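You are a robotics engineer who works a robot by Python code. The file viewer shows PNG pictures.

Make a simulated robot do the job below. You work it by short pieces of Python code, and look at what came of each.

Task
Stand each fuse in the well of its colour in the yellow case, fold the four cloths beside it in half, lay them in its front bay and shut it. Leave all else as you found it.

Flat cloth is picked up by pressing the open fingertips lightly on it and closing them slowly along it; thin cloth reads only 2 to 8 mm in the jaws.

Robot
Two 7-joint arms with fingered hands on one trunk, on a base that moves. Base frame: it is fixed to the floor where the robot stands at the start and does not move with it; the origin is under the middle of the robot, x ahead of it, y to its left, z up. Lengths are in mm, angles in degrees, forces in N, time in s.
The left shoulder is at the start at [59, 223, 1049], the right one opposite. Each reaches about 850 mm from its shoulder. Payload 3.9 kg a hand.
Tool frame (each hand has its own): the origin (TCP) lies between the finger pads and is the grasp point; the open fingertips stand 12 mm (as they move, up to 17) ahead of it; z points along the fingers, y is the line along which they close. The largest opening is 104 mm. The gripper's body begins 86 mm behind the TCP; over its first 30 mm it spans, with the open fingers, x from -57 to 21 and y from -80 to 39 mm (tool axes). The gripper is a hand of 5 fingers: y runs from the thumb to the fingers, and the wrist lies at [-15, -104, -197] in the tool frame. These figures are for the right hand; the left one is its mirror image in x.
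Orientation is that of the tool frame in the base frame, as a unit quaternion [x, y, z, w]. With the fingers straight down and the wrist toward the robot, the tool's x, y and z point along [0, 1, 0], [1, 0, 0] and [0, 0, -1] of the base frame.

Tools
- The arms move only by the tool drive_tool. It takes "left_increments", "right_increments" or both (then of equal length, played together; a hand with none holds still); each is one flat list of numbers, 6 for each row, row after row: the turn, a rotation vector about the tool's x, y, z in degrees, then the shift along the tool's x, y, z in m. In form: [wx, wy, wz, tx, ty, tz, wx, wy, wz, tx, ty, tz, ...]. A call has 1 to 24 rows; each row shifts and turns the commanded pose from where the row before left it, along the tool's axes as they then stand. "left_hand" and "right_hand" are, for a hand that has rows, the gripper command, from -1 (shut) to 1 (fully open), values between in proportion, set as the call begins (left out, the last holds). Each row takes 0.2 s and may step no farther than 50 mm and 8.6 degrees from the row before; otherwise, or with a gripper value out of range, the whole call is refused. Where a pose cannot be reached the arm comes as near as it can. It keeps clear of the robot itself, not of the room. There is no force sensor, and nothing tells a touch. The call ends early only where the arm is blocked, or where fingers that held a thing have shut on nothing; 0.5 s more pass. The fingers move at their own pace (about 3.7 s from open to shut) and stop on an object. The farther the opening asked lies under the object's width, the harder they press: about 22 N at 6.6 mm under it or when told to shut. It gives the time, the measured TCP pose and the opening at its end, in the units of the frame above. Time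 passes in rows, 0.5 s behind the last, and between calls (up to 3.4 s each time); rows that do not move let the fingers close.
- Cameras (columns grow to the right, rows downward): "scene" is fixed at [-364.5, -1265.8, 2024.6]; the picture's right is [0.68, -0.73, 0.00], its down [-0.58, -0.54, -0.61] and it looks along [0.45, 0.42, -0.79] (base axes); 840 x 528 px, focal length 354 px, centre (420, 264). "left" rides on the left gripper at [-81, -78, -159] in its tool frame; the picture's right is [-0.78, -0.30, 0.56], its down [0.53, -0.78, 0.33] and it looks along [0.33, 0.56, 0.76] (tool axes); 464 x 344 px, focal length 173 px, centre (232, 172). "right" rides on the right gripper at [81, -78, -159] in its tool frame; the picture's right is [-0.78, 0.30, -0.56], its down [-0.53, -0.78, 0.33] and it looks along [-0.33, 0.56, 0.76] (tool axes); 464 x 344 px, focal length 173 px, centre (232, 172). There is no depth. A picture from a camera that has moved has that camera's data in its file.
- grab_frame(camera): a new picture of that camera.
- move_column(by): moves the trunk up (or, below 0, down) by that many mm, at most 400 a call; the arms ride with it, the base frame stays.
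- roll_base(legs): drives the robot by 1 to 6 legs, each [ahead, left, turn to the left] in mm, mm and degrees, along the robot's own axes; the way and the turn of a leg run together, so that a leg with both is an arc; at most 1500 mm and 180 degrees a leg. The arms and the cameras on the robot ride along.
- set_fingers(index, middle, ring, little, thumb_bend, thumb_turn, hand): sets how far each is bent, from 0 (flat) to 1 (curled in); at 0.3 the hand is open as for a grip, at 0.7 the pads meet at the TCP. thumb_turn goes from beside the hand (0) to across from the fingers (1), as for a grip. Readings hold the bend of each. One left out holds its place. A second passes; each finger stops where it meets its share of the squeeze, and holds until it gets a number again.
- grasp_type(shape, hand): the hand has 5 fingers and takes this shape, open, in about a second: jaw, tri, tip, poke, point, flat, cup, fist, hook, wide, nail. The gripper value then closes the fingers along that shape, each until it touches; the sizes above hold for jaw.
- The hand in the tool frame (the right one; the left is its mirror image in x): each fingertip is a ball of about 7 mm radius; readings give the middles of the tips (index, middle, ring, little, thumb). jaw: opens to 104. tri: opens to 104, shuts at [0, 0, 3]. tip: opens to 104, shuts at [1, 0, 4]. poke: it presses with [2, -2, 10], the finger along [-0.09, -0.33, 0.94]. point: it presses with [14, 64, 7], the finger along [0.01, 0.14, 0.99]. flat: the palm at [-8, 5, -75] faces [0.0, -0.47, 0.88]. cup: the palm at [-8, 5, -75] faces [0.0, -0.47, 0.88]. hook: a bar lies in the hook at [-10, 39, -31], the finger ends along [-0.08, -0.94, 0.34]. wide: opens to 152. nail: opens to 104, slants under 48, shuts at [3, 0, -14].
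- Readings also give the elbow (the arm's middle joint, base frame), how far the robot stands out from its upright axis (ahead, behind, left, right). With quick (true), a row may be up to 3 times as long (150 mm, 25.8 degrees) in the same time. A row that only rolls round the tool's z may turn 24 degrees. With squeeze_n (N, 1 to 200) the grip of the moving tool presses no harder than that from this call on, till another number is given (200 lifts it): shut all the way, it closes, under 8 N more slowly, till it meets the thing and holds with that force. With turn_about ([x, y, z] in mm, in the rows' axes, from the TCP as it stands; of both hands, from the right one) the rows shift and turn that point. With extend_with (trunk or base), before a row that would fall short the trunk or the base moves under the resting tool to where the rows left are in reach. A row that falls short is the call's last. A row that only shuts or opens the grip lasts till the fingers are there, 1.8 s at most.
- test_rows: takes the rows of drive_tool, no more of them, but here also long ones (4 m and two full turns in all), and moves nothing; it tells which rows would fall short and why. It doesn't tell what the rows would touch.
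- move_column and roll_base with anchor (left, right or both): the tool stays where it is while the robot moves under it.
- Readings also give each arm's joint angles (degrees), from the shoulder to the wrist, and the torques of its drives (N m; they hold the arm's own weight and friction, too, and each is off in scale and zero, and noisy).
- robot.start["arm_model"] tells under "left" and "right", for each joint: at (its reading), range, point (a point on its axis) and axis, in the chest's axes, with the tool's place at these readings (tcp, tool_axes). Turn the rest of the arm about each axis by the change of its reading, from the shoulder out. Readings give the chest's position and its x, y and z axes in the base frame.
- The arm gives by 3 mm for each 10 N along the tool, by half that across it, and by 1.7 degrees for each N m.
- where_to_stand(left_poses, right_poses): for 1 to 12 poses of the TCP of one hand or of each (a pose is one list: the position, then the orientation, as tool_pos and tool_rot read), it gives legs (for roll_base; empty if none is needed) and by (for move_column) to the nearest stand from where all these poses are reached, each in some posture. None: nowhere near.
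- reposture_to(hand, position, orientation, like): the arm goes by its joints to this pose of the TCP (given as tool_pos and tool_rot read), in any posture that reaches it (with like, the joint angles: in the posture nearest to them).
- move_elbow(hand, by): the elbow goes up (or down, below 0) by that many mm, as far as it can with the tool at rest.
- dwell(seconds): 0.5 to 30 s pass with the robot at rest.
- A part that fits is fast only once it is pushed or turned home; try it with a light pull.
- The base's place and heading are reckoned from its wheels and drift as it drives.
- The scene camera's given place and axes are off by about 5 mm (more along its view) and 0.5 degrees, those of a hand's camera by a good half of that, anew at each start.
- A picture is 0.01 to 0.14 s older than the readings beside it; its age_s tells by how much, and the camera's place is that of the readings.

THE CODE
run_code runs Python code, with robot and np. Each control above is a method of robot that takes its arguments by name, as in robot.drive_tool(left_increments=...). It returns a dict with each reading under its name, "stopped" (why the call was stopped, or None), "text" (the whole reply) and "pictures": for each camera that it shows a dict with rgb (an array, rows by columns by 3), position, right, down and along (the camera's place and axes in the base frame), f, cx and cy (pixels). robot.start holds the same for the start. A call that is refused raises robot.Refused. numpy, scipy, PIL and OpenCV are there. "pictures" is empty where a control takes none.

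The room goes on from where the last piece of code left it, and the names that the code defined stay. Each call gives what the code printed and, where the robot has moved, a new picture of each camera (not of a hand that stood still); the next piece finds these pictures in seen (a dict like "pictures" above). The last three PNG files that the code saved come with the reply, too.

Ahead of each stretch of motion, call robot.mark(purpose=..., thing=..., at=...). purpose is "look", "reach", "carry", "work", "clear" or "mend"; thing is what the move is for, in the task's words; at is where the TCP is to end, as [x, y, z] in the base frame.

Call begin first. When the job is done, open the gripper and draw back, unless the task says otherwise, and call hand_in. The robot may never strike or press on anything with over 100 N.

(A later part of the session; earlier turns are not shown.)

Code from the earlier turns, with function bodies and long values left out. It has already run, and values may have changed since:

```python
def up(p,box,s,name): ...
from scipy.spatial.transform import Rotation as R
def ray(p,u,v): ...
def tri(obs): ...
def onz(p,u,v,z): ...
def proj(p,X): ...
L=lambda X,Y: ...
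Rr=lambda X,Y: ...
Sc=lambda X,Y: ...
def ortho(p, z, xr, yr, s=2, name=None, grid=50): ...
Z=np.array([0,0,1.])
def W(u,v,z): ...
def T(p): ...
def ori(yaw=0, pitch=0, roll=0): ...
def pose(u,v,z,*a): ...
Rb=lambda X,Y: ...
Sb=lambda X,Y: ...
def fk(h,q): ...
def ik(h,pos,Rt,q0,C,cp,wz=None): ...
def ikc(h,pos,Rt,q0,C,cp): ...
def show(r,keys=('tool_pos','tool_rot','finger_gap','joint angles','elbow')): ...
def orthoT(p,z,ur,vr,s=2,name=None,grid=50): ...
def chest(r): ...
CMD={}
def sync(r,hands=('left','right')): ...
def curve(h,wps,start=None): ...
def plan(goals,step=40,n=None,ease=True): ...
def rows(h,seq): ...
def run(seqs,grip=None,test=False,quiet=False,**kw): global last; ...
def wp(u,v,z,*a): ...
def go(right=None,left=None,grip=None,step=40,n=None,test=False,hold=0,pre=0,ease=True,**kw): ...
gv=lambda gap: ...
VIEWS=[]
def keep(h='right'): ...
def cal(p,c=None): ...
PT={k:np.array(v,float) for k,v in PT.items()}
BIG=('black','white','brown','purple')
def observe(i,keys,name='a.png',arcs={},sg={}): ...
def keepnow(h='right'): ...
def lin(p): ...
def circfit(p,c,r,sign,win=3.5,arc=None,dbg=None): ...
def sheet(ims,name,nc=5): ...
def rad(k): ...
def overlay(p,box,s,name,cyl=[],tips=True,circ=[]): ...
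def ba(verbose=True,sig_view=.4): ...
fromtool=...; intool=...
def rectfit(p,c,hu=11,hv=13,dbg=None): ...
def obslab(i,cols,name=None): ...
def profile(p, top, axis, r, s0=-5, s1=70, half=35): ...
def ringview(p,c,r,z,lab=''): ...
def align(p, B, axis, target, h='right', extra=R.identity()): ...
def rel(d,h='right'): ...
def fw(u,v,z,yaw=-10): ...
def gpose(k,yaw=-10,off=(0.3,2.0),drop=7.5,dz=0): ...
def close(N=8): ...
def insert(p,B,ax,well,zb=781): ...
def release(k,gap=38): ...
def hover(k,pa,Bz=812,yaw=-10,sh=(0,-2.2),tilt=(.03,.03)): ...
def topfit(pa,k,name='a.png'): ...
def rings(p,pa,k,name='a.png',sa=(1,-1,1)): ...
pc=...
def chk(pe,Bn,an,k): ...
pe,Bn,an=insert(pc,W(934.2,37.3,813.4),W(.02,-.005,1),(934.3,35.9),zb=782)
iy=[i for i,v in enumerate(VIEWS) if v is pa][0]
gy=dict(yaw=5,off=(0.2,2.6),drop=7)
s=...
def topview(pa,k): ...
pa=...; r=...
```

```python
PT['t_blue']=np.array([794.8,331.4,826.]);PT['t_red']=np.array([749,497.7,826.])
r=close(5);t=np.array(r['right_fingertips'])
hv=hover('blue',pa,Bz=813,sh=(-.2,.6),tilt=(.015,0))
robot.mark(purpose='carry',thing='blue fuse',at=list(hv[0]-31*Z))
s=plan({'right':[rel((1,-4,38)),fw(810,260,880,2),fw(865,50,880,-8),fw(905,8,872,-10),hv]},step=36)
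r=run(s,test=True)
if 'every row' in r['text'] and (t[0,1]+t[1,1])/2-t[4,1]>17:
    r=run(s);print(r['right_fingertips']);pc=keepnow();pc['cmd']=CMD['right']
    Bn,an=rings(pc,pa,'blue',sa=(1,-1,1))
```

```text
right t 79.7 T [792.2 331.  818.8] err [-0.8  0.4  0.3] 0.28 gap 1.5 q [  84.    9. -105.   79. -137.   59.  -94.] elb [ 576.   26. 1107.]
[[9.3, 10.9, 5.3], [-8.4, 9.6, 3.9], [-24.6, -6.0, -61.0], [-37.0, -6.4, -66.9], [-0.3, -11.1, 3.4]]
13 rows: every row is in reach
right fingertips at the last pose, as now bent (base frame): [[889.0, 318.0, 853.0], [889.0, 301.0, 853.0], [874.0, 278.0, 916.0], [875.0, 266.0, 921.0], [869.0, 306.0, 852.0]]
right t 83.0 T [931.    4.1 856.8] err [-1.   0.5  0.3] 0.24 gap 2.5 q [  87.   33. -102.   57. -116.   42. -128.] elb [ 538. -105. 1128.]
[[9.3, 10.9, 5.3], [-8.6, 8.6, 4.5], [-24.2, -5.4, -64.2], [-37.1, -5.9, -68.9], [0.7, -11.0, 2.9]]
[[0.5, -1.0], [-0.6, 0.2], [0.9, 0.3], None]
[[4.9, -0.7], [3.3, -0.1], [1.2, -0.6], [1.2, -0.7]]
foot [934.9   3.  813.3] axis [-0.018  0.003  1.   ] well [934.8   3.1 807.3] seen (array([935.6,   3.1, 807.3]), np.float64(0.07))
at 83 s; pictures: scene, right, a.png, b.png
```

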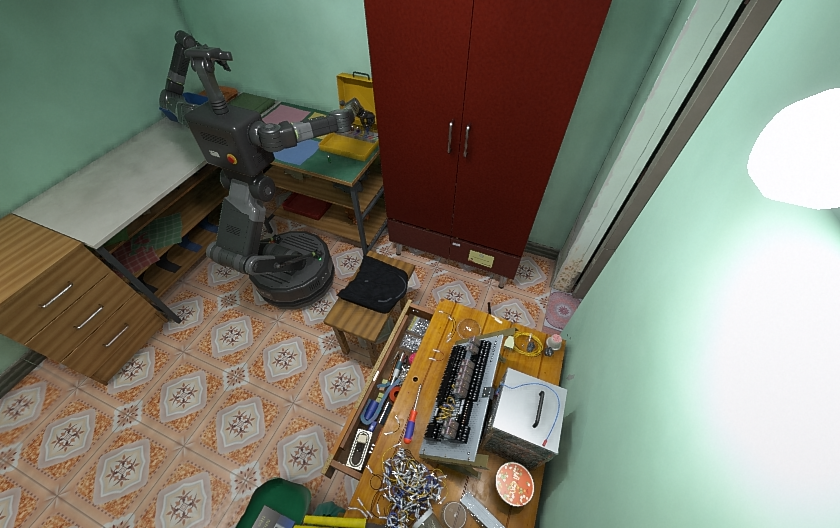

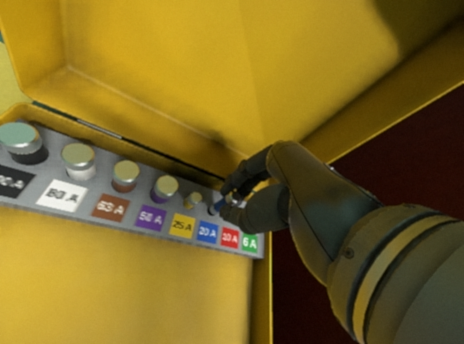

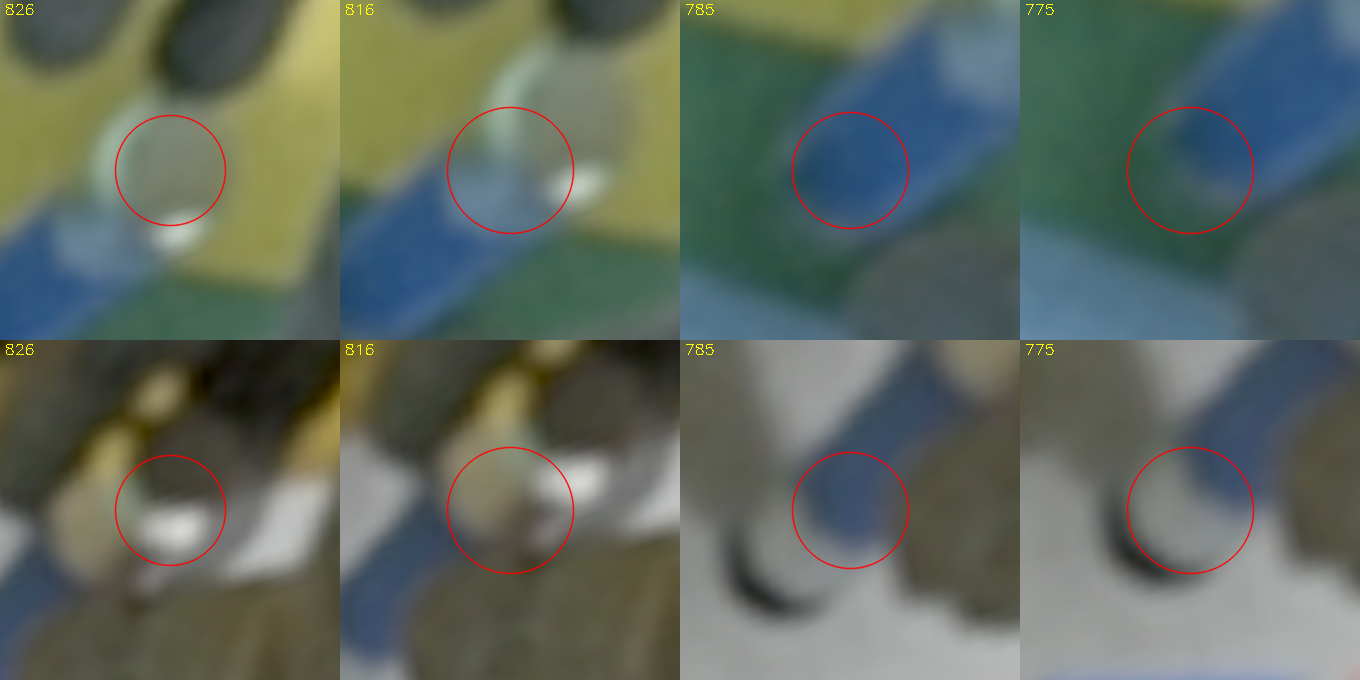

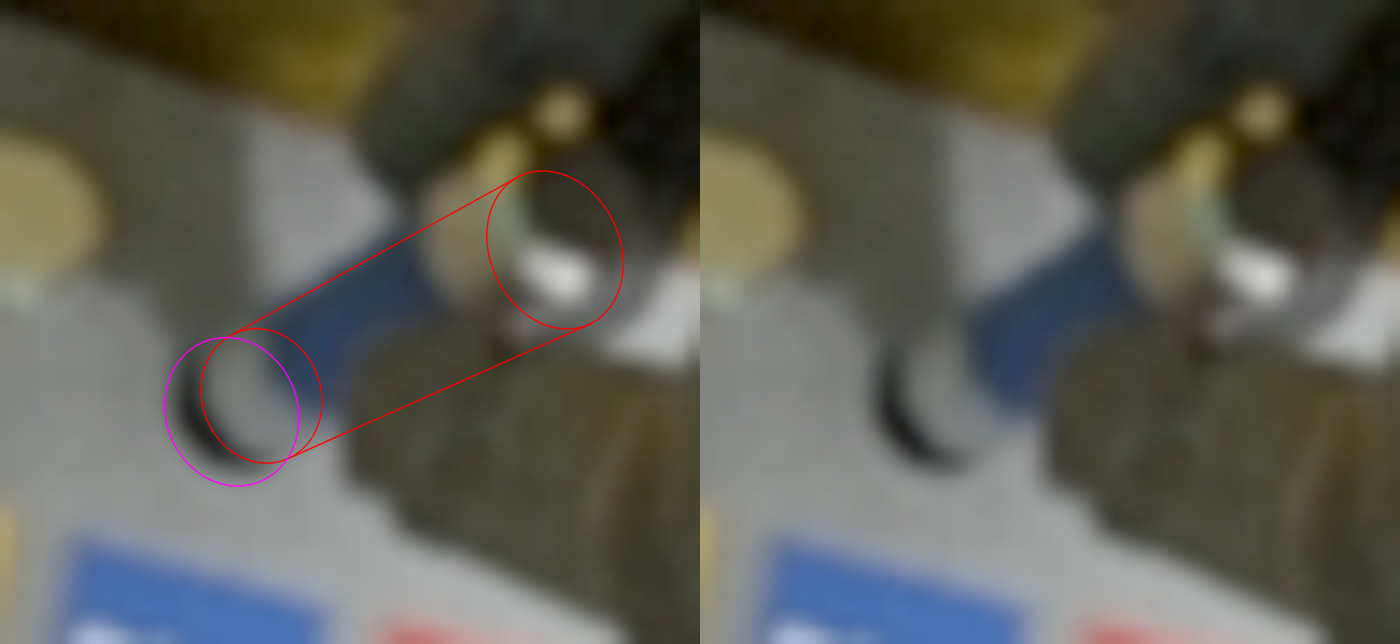

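```python
pe,Bn,an=insert(pc,W(935.5,2.7,813.3),W(.055,.005,1),(935.1,2.7),zb=782)
chk(pe,Bn,an,'blue')
```

```text
right t 85.0 T [929.1   4.3 825.2] err [-0.   0.9  0.3] 0.32 gap 2.7 q [  84.   33. -105.   58. -122.   36. -120.] elb [ 534. -107. 1115.]
[[9.3, 10.9, 5.3], [-8.6, 8.6, 4.5], [-24.2, -5.4, -64.2], [-37.1, -5.9, -68.9], [0.7, -11.0, 2.9]]
[935.9   3.2 782. ]
at 85 s; pictures: scene, right, a.png
```

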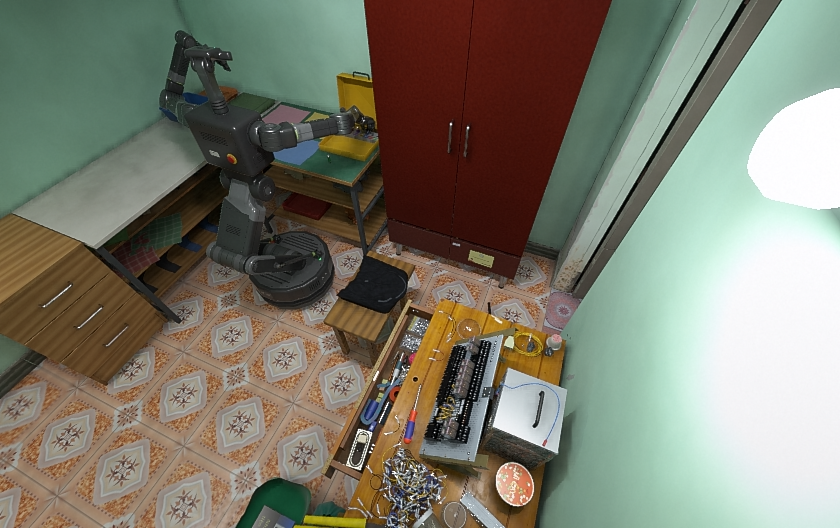

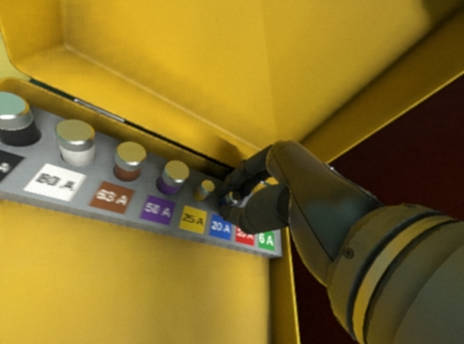

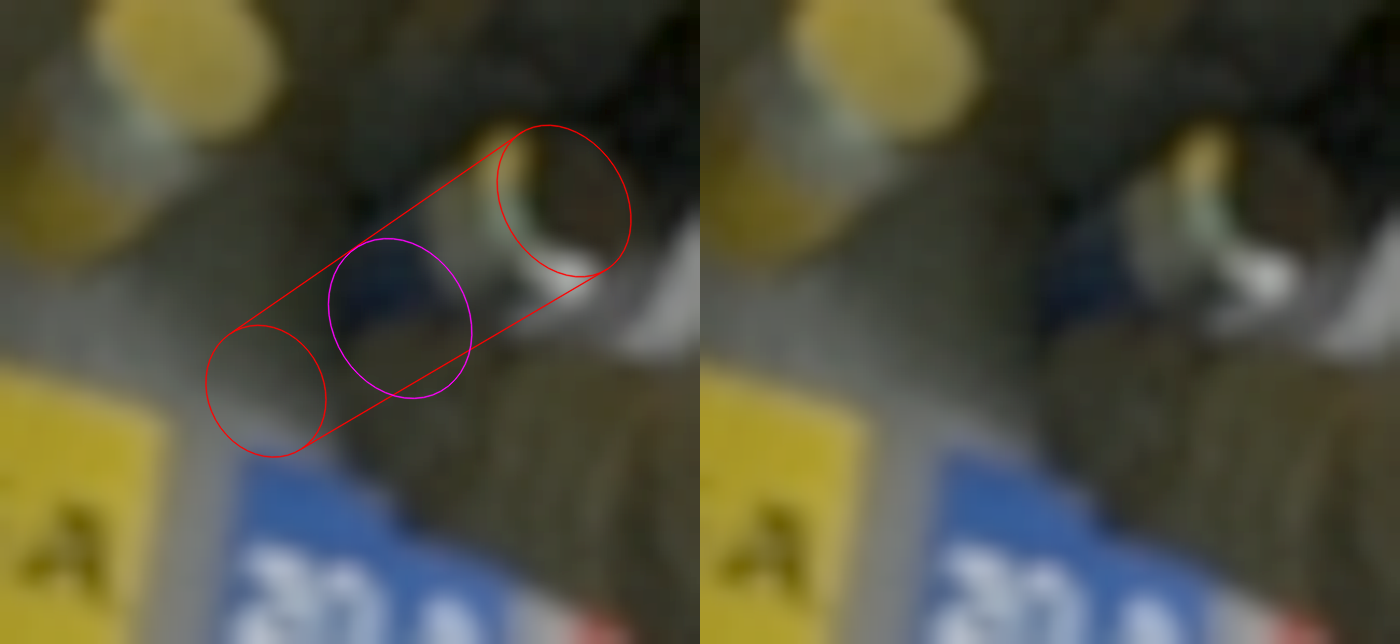

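```python
r=release('blue',28)
gy=dict(yaw=22,off=(0.3,2.6),drop=7)
robot.mark(purpose='reach',thing='red fuse',at=list(gpose('red',**gy)[0]))
s=plan({'right':[rel((-3,0,36)),fw(880,60,880,-7),fw(756,460,872,20),gpose('red',dz=28,**gy),gpose('red',**gy)]},step=40)
r=run(s,test=True)
if 'every row' in r['text']:
    r=run(s,grip={'right':gv(32)})
    pa=keepnow();topview(pa,'red')
```

```text
right t 86.8 T [928.3   3.9 825.9] err [-0.8  0.4  1. ] 0.32 gap 31.9 q [  84.   34. -105.   58. -122.   36. -120.] elb [ 534. -107. 1115.]
17 rows: every row is in reach
right fingertips at the last pose, as now bent (base frame): [[555.0, 733.0, 817.0], [566.0, 721.0, 816.0], [556.0, 686.0, 875.0], [563.0, 678.0, 880.0], [525.0, 697.0, 816.0]]
right t 90.7 T [747.3 496.9 819.7] err [-0.3  0.4  1.2] 0.31 gap 31.6 q [  76.  -12.  -96.   60. -138.   57. -113.] elb [ 555.  147. 1070.]
in tool [-0.1  1.8  3.6]
at 91 s; pictures: scene, right, a.png
```

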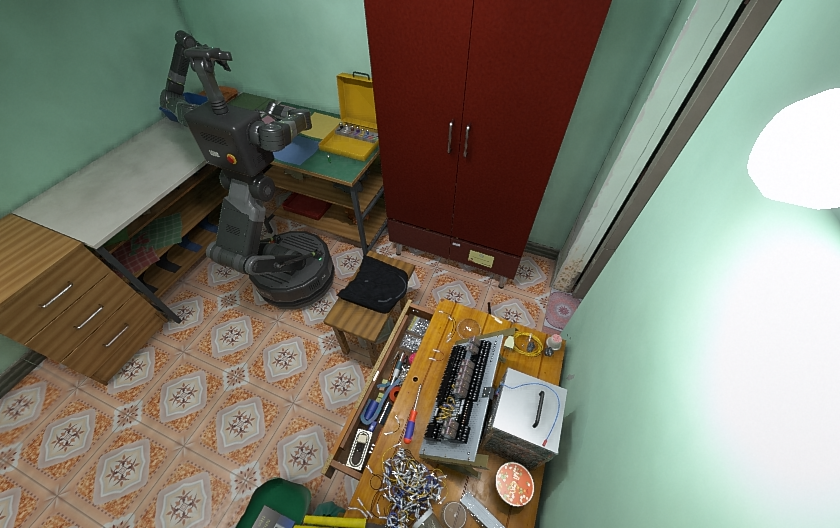

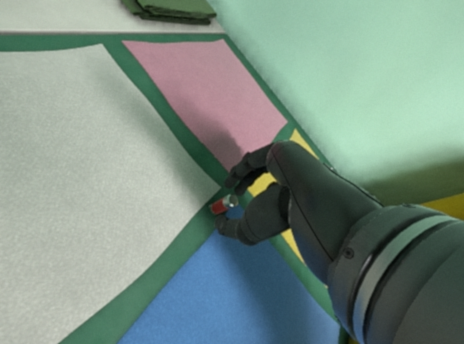

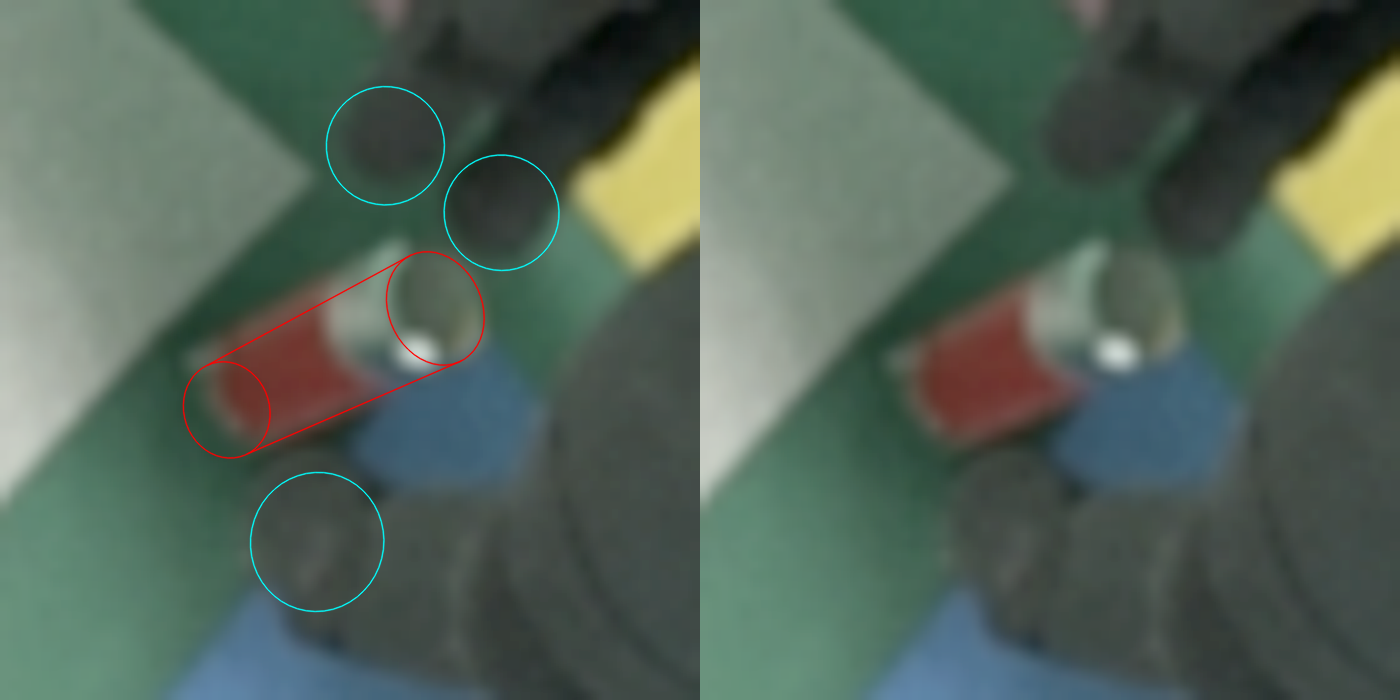

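```python
PT['t_red']=np.array([749.4,498.2,826.])
r=close(5);t=np.array(r['right_fingertips'])
hv=hover('red',pa,Bz=813,sh=(0,.3),tilt=(.03,.012))
robot.mark(purpose='carry',thing='red fuse',at=list(hv[0]-31*Z))
s=plan({'right':[rel((2,-6,38)),fw(775,400,880,15),fw(865,30,880,-8),fw(905,-24,872,-10),hv]},step=40)
r=run(s,test=True)
if 'every row' in r['text'] and (t[0,1]+t[1,1])/2-t[4,1]>17:
    r=run(s);print(r['right_fingertips']);pc=keepnow();pc['cmd']=CMD['right']
    Bn,an=rings(pc,pa,'red',sa=(1,-1,1))
```

```text
right t 92.7 T [747.2 497.2 819.2] err [-0.4  0.8  0.7] 0.31 gap 6.3 q [  76.  -12.  -96.   60. -138.   57. -113.] elb [ 555.  147. 1069.]
[[8.9, 13.1, 3.5], [-9.0, 6.2, 3.0], [-24.1, -7.4, -61.3], [-36.6, -6.8, -67.1], [0.0, -11.2, 3.4]]
17 rows: every row is in reach
right fingertips at the last pose, as now bent (base frame): [[902.0, 287.0, 855.0], [898.0, 268.0, 853.0], [884.0, 247.0, 916.0], [886.0, 235.0, 922.0], [880.0, 275.0, 854.0]]
right t 97.2 T [933.1 -28.4 856.9] err [ 0.4  1.6 -0.7] 0.24 gap 4.2 q [  81.   36.  -89.   56. -120.   44. -136.] elb [ 526. -119. 1104.]
[[9.1, 12.0, 3.9], [-9.0, 6.2, 3.0], [-25.7, -5.2, -63.5], [-35.9, -6.1, -69.7], [0.0, -11.2, 3.4]]
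[[0.3, -0.4], [-1.2, 1.0], [1.0, 0.2], None]
[[4.8, -1.5], [0.3, 0.2], [3.5, 0.7], None]
foot [937.1 -28.9 812.3] axis [-0.033  0.01   0.999] well [935.8 -30.  807.3] seen (array([936.4, -29.6, 807.3]), np.float64(0.08))
at 97 s; pictures: scene, right, a.png, b.png
```

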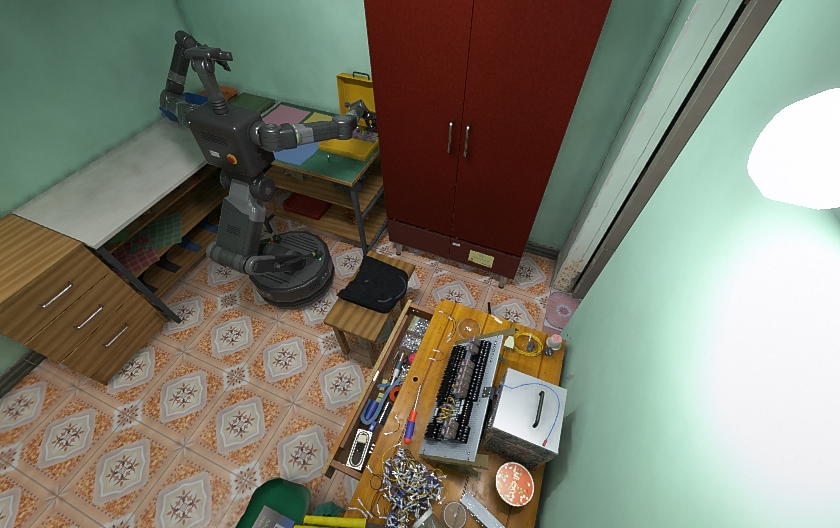

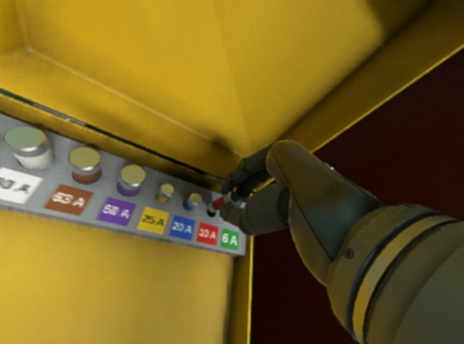

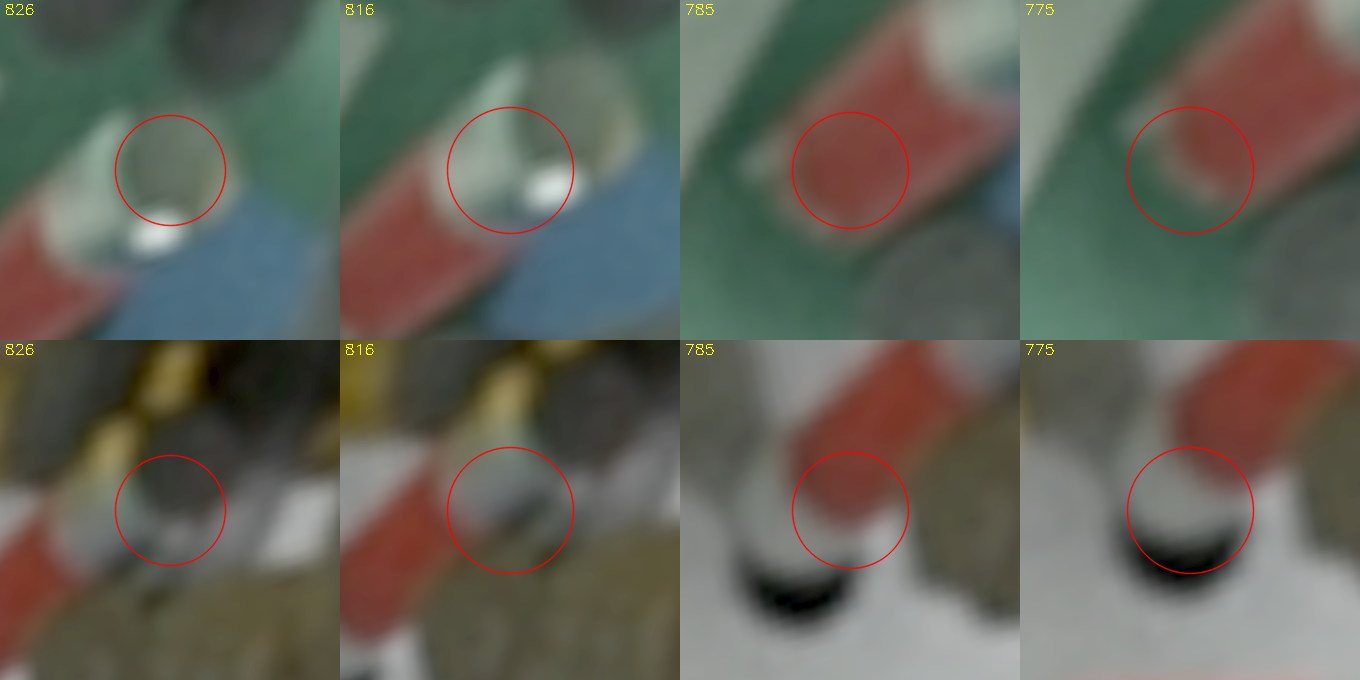

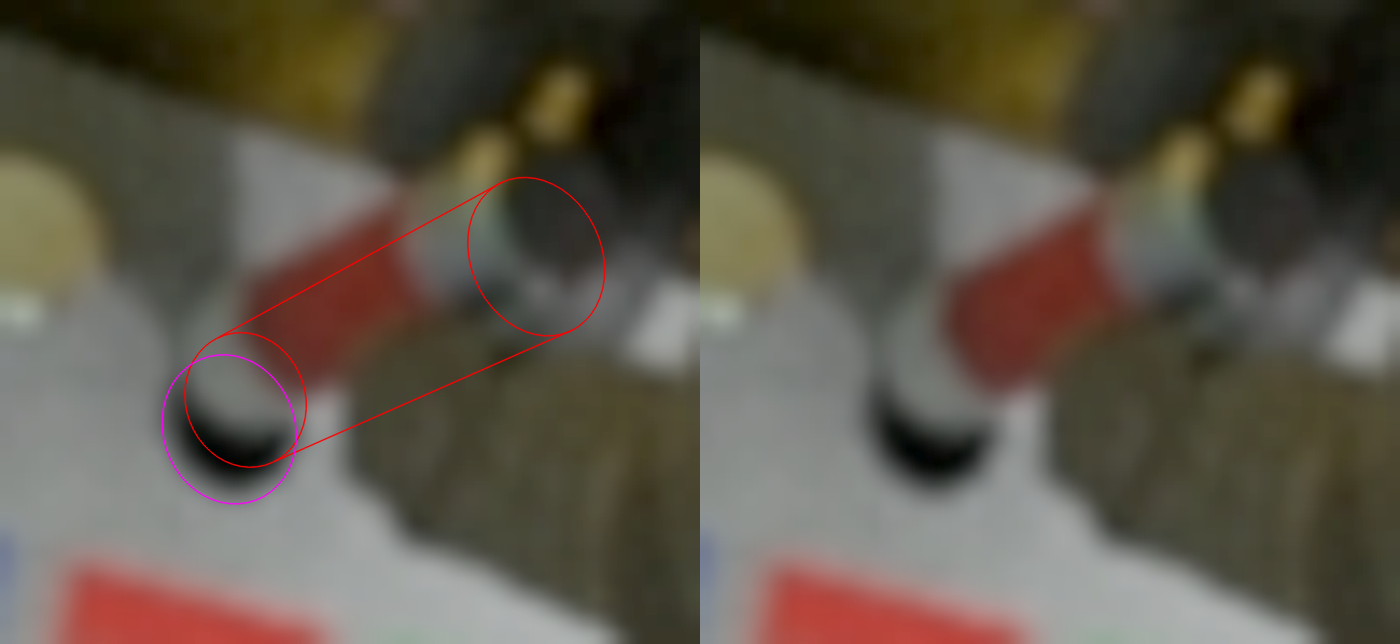

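```python
g=robot.grab_frame(camera='right');print([k for k in g.keys()])
def camtool(p):
    # tool pose that belongs to the camera data of a picture
    sx=1 if p['h']=='right' else -1
    M=np.array([[-0.7757*1,0.2958*sx,-0.5575*sx],[-0.5352*sx,-0.7765,0.3326],[-0.3345*sx,0.5564,0.7606]])
    Rt=R.from_matrix(np.array([p['right'],p['down'],p['along']]).T@M);return p['position']-Rt.apply([81.3*sx,-78.2,-159.2]),Rt
for q in VIEWS[-6:]: 
    a,b=camtool(q);print((T(a)-T(q['tcp'])).round(1),(q['rot'].inv()*b).as_rotvec(degrees=True).round(2))
q=dict(g['pictures']['right']);q['h']='right';q['tcp'],q['rot']=camtool(q);q['cmd']=CMD['right'];print(T(q['tcp']),T(CMD['right'][0]))
for p_ in (pc,q):
    Bq=T(fromtool(p_,intool(pc,Bn)));d=[]
    print(Bq.round(1),circfit(p_,Bq+[3.3,.6,0],6.3,1,arc=(110,230),win=2,dbg=d),circfit(p_,PT['w_red'],7.1,-1,arc=(100,230),win=2,dbg=d))
sheet(d,'a.png',2)
```

```text
['stopped', 'text', 'taken', 'pictures']
[-0.2 -0.4 -0.1] [ 0.07  0.07 -0.01]
[ 0.1 -0.7 -0.1] [0.   0.04 0.01]
[-0.1 -0.6 -0. ] [-0.03  0.07 -0.06]
[-0.1 -0.5 -0.1] [-0.06  0.06  0.03]
[-0.1 -0.5 -0.1] [-0.02 -0.02 -0.  ]
[-0.2 -0.5 -0. ] [ 0.    0.06 -0.04]
[932.86490702 -28.91235813 856.85196508] [932.64375609 -30.00508661 857.59374237]
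[937.1 -28.9 812.3] (array([941.04609158, -28.54479055, 812.31027413]), np.float64(6.302388849038376), np.float64(0.10408640373504863), np.float64(1.0)) (array([936.22207287, -29.88830377, 807.2544777 ]), np.float64(7.129629814961114), np.float64(0.07348318883920335), np.float64(1.0))
[936.9 -29.3 812.3] (array([941.02912051, -28.54948816, 812.26234932]), np.float64(6.29512948199535), np.float64(0.1946799280547591), np.float64(1.0)) (array([936.20725401, -29.90821235, 807.2544777 ]), np.float64(7.122210512056445), np.float64(0.1302064571045678), np.float64(1.0))
at 97 s; pictures: a.png
```

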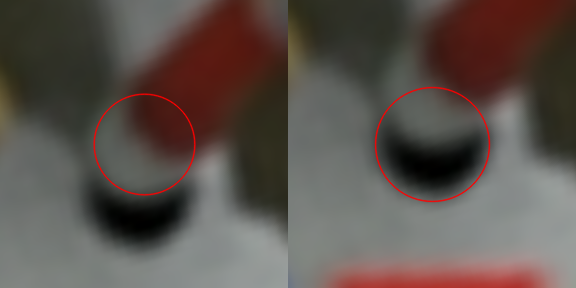

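```python
B=W(940.5,-28.2,812.3);ax=W(-.011,-.025,1)
r=run(plan({'right':[align(pc,B,ax,W(936.3,-29.5,809.2))]},n=2),)
pd=keepnow();pd['cmd']=CMD['right']
Bn=fromtool(pd,intool(pc,B));an=pd['rot'].apply(pc['rot'].inv().apply(ax/np.linalg.norm(ax)));print(T(Bn),T(an))
chk(pd,Bn,an,'red')
```

```text
right t 98.7 T [928.7 -29.9 853.9] err [-0.3  0.3 -0.7] 0.36 gap 4.2 q [  81.   36.  -90.   57. -121.   45. -135.] elb [ 526. -120. 1104.]
[935.45709573 -30.32903991 809.20104316] [ 0.00316832 -0.0096842   0.99994809]
at 99 s; pictures: scene, right, a.png
```

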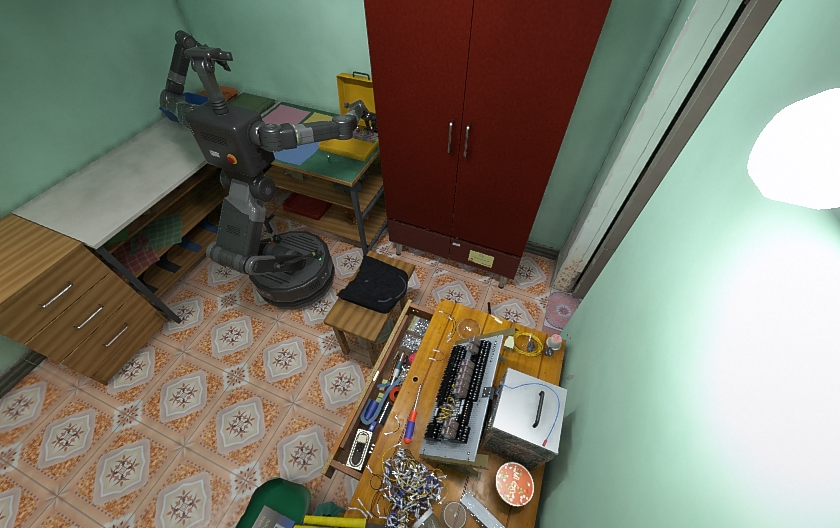

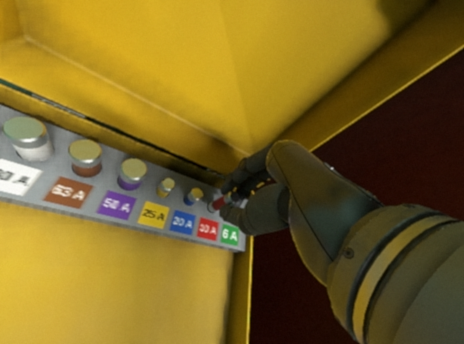

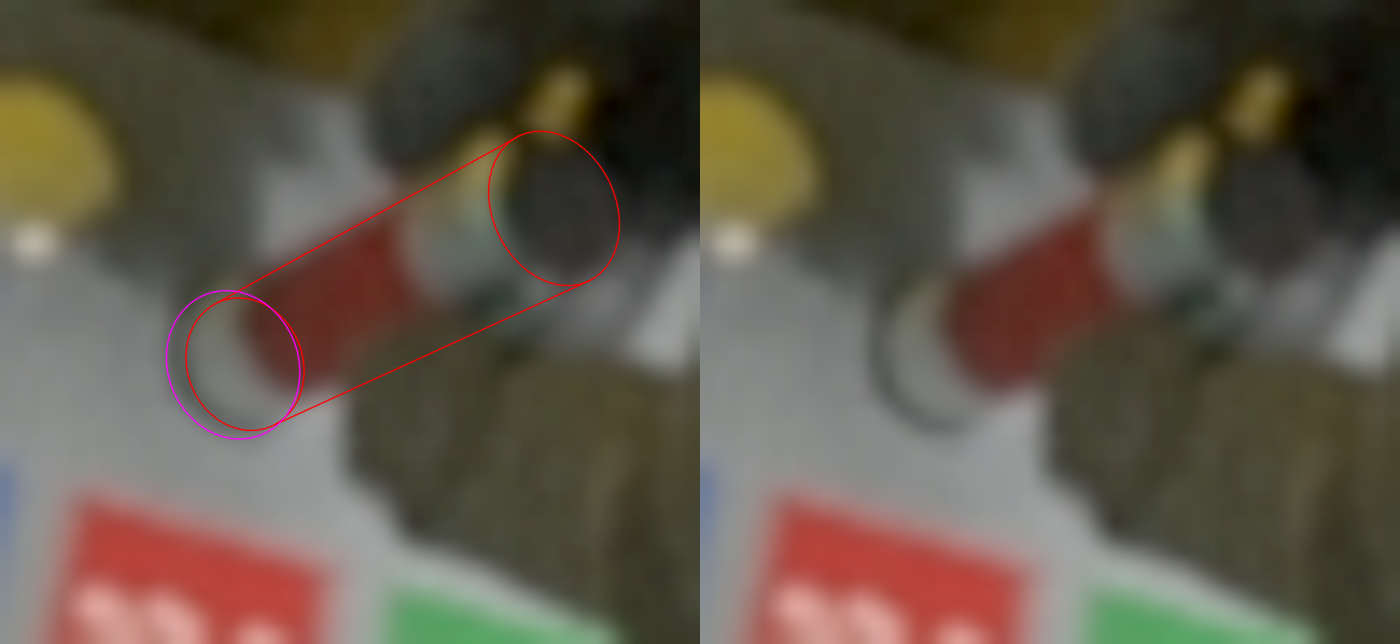

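```python
r=run(plan({'right':[rel((.2,.1,-28.3))]},n=5));print(r['right_fingertips'])
pe=keepnow();Bn=fromtool(pe,intool(pc,B));print(T(Bn));chk(pe,Bn,an,'red')
```

```text
right t 100.0 T [929.2 -29.3 826.3] err [0.  0.8 0. ] 0.36 gap 4.2 q [  78.   35.  -90.   54. -122.   42. -135.] elb [ 527. -113. 1091.]
[[9.1, 12.0, 3.9], [-9.0, 6.2, 3.0], [-25.7, -5.2, -63.5], [-35.9, -6.1, -69.7], [0.0, -11.2, 3.4]]
[935.96864901 -29.76484736 781.60104316]
at 100 s; pictures: scene, right, a.png
```

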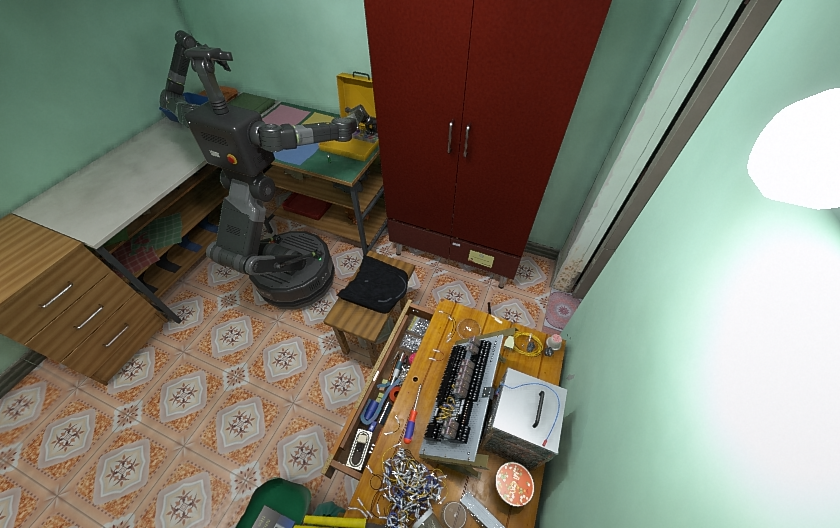

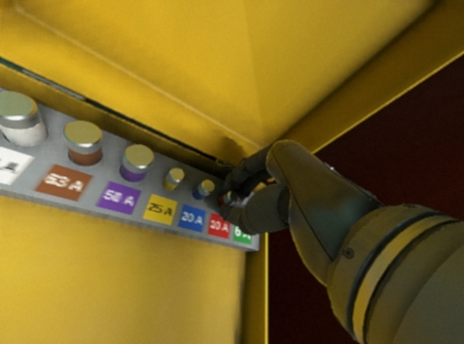

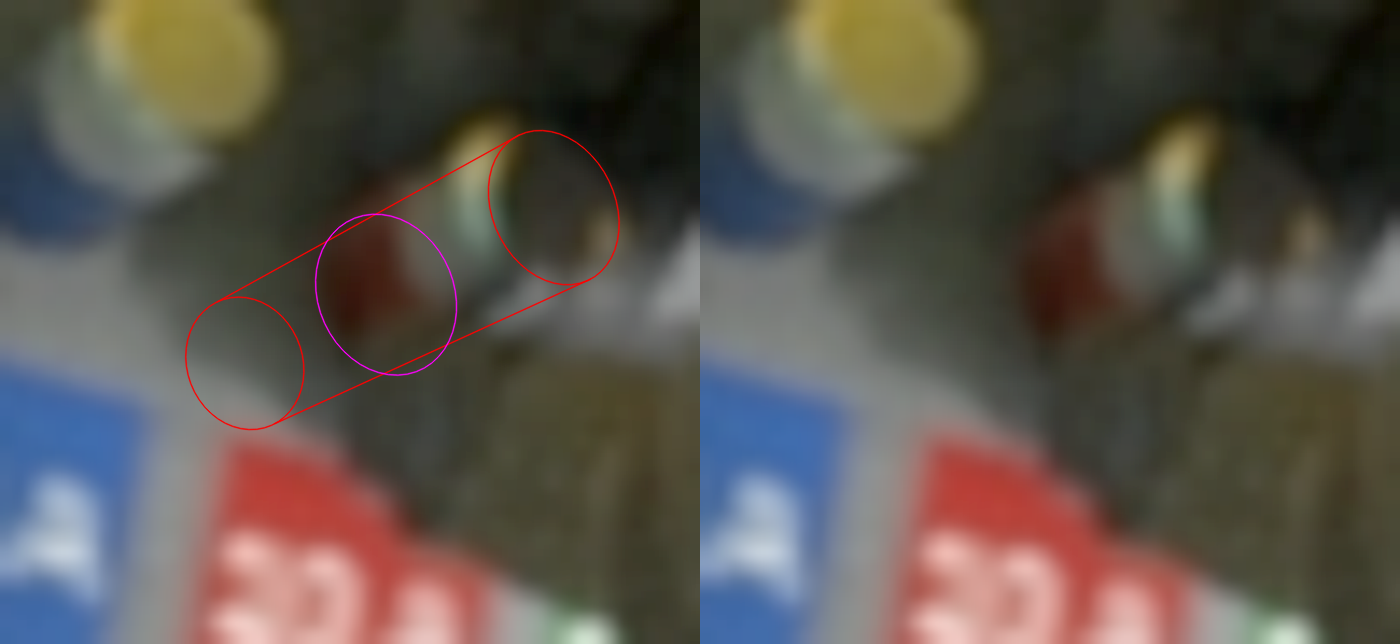

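```python
r=release('red',28)
PT['t_green'][2]=826
gy=dict(yaw=-10,off=(0.2,2.8),drop=7)
robot.mark(purpose='reach',thing='green fuse',at=list(gpose('green',**gy)[0]))
s=plan({'right':[rel((-3,0,36)),fw(820,10,880),fw(660,75,870),gpose('green',dz=28,**gy),gpose('green',**gy)]},step=36)
r=run(s,test=True)
if 'every row' in r['text']:
    r=run(s,grip={'right':gv(32)})
    pa=keepnow();topview(pa,'green')
```

```text
right t 101.6 T [929.1 -28.7 826.2] err [-0.1  1.4 -0.1] 0.36 gap 26.6 q [  78.   35.  -90.   54. -122.   42. -135.] elb [ 527. -112. 1091.]
12 rows: every row is in reach
right fingertips at the last pose, as now bent (base frame): [[582.0, 299.0, 816.0], [585.0, 281.0, 815.0], [558.0, 258.0, 873.0], [560.0, 245.0, 880.0], [541.0, 282.0, 814.0]]
right t 104.4 T [624.9  87.6 818.2] err [-0.8  0.7 -0.3] 0.27 gap 30.4 q [  68.   56.  -96.  131. -159.   79.  -82.] elb [ 434. -204. 1075.]
in tool [-0.7  2.7  3.6]
at 104 s; pictures: scene, right, a.png
```

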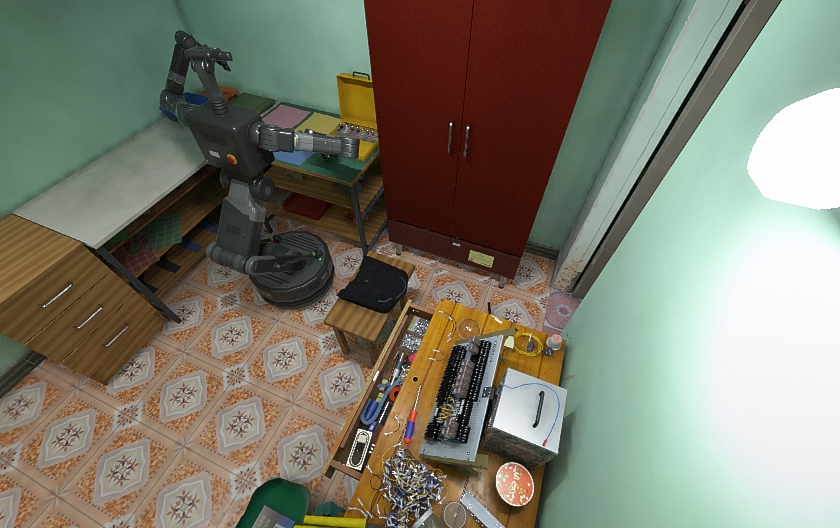

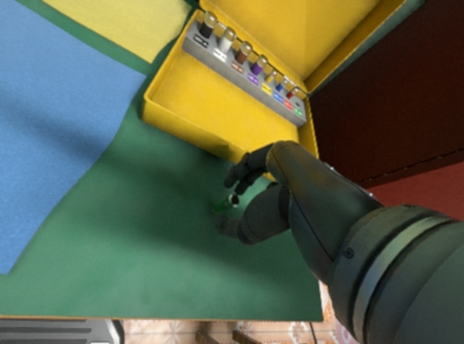

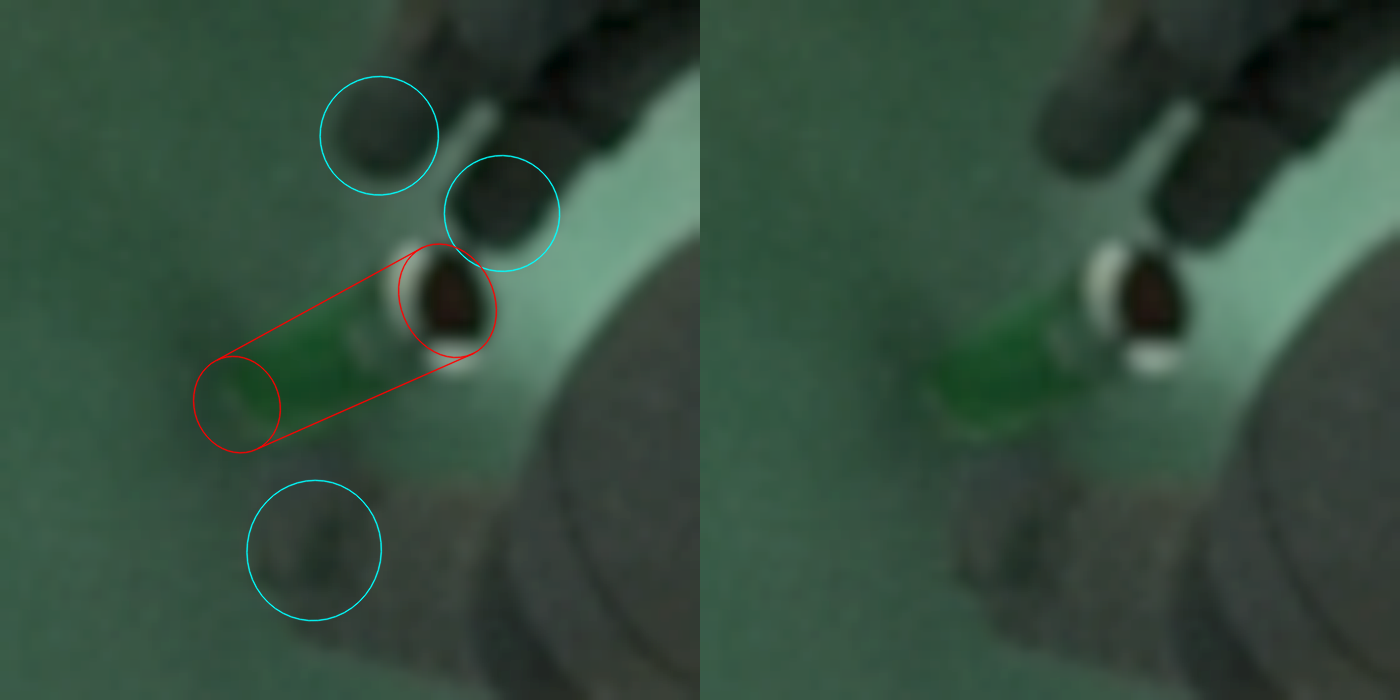

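```python
r=close(5);t=np.array(r['right_fingertips'])
hv=hover('green',pa,Bz=813,sh=(1.2,.3),tilt=(.035,-.005))
robot.mark(purpose='carry',thing='green fuse',at=list(hv[0]-31*Z))
s=plan({'right':[rel((4,-2,38)),fw(695,55,878),fw(885,-50,875),hv]},step=36)
r=run(s,test=True)
if 'every row' in r['text'] and (t[0,1]+t[1,1])/2-t[4,1]>17:
    r=run(s);print(r['right_fingertips']);pc=keepnow();pc['cmd']=CMD['right']
    Bn,an=rings(pc,pa,'green',sa=(1,-1,1))
```

```text
right t 106.4 T [624.8  87.5 818.7] err [-0.8  0.7  0.2] 0.27 gap 3.4 q [  68.   56.  -96.  131. -159.   79.  -82.] elb [ 434. -204. 1076.]
[[9.4, 9.6, 4.0], [-8.9, 8.8, 3.8], [-24.4, -6.9, -62.7], [-35.8, -8.4, -66.8], [-0.4, -12.0, 3.1]]
12 rows: every row is in reach
right fingertips at the last pose, as now bent (base frame): [[908.0, 256.0, 853.0], [910.0, 238.0, 852.0], [893.0, 216.0, 915.0], [894.0, 205.0, 920.0], [889.0, 244.0, 852.0]]
right t 109.3 T [930.9 -60.9 855.6] err [-0.8  0.9 -0.4] 0.41 gap 3.4 q [  80.   38.  -88.   54. -116.   42. -142.] elb [ 518. -130. 1104.]
[[9.4, 9.6, 4.0], [-8.9, 8.8, 3.8], [-24.4, -5.7, -64.0], [-35.8, -6.5, -68.7], [-0.4, -12.0, 3.1]]
[[0.4, -0.6], [-0.4, 0.9], [1.1, -0.2], None]
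[[-0.4, 0.0], [1.8, -1.0], [1.6, -0.5], [1.4, -0.5]]
foot [934.9 -61.9 812.5] axis [-0.031  0.001  1.   ] well [936.2 -62.7 807.3] seen (array([937. , -62.5, 807.3]), np.float64(0.08))
at 109 s; pictures: scene, right, a.png, b.png
```

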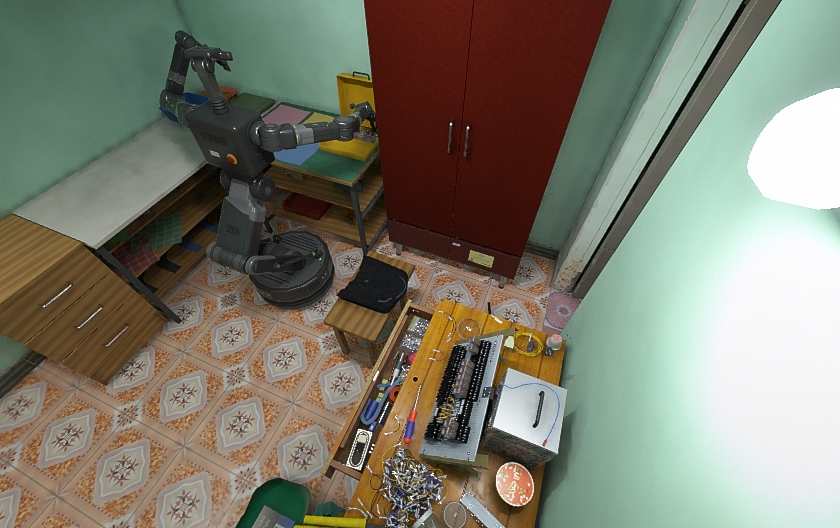

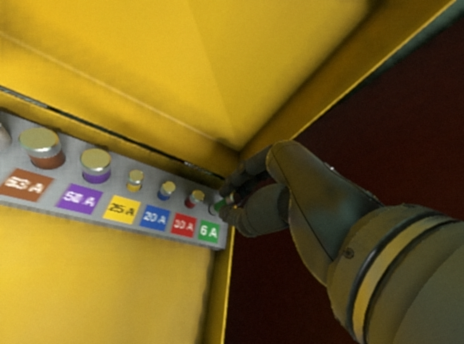

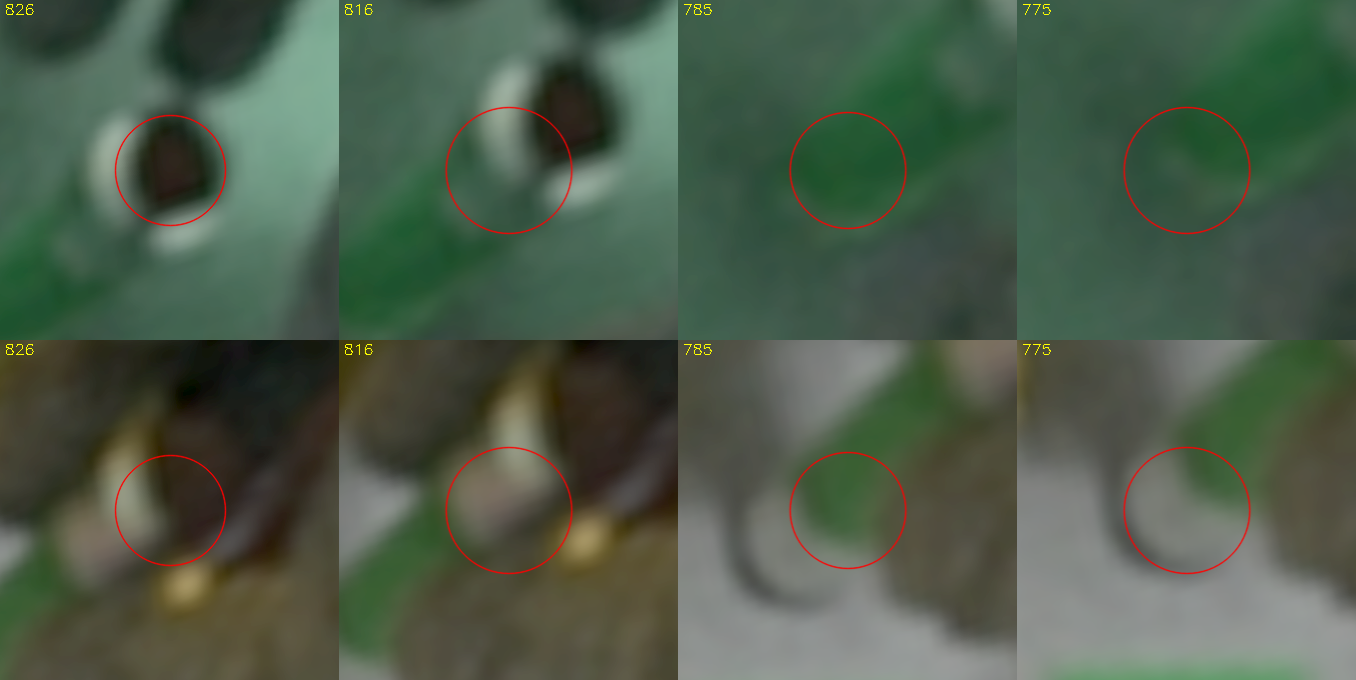

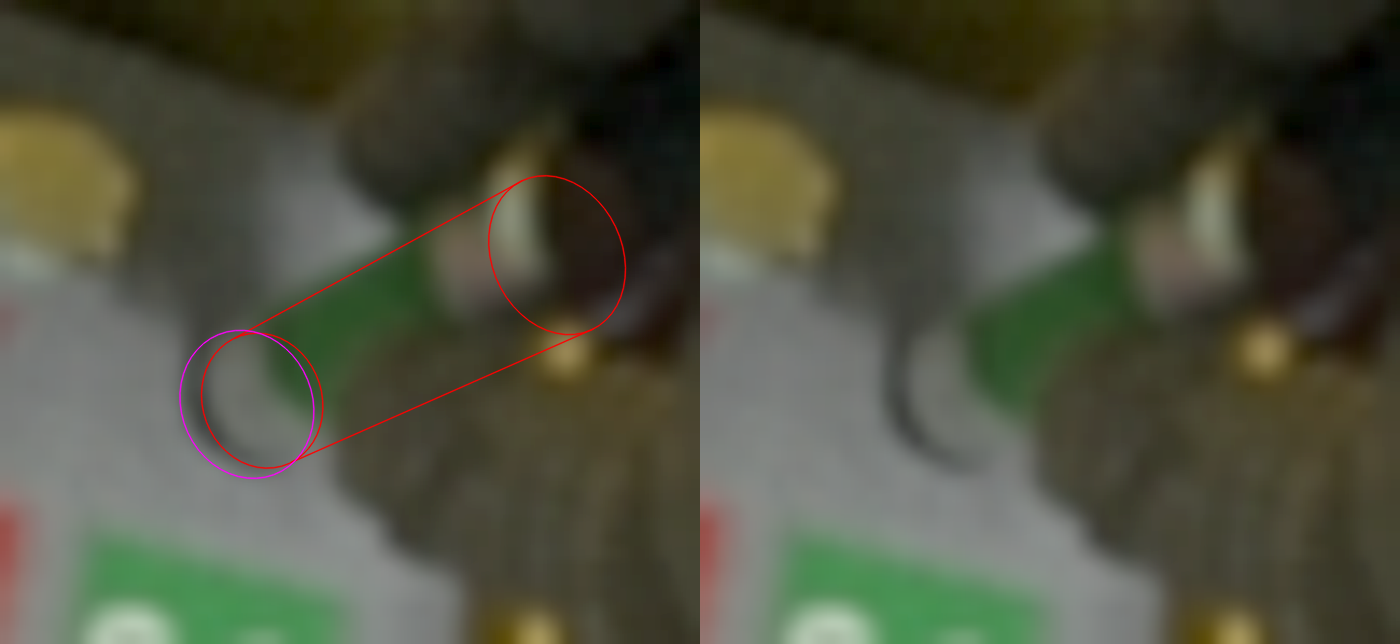

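```python
pe,Bn,an=insert(pc,W(935.7,-61.9,812.5),W(.012,-.028,1),(936.3,-62.7),zb=781.5)
chk(pe,Bn,an,'green')
```

```text
right t 111.4 T [931.3 -60.4 825.2] err [-0.5  1.   0.3] 0.13 gap 3.4 q [  78.   37.  -90.   52. -120.   39. -139.] elb [ 519. -123. 1090.]
[[9.6, 9.1, 3.6], [-8.9, 8.8, 3.8], [-24.4, -5.7, -64.0], [-35.8, -6.5, -68.7], [-0.4, -12.0, 3.1]]
[936.8 -62.8 782.2]
at 111 s; pictures: scene, right, a.png
```

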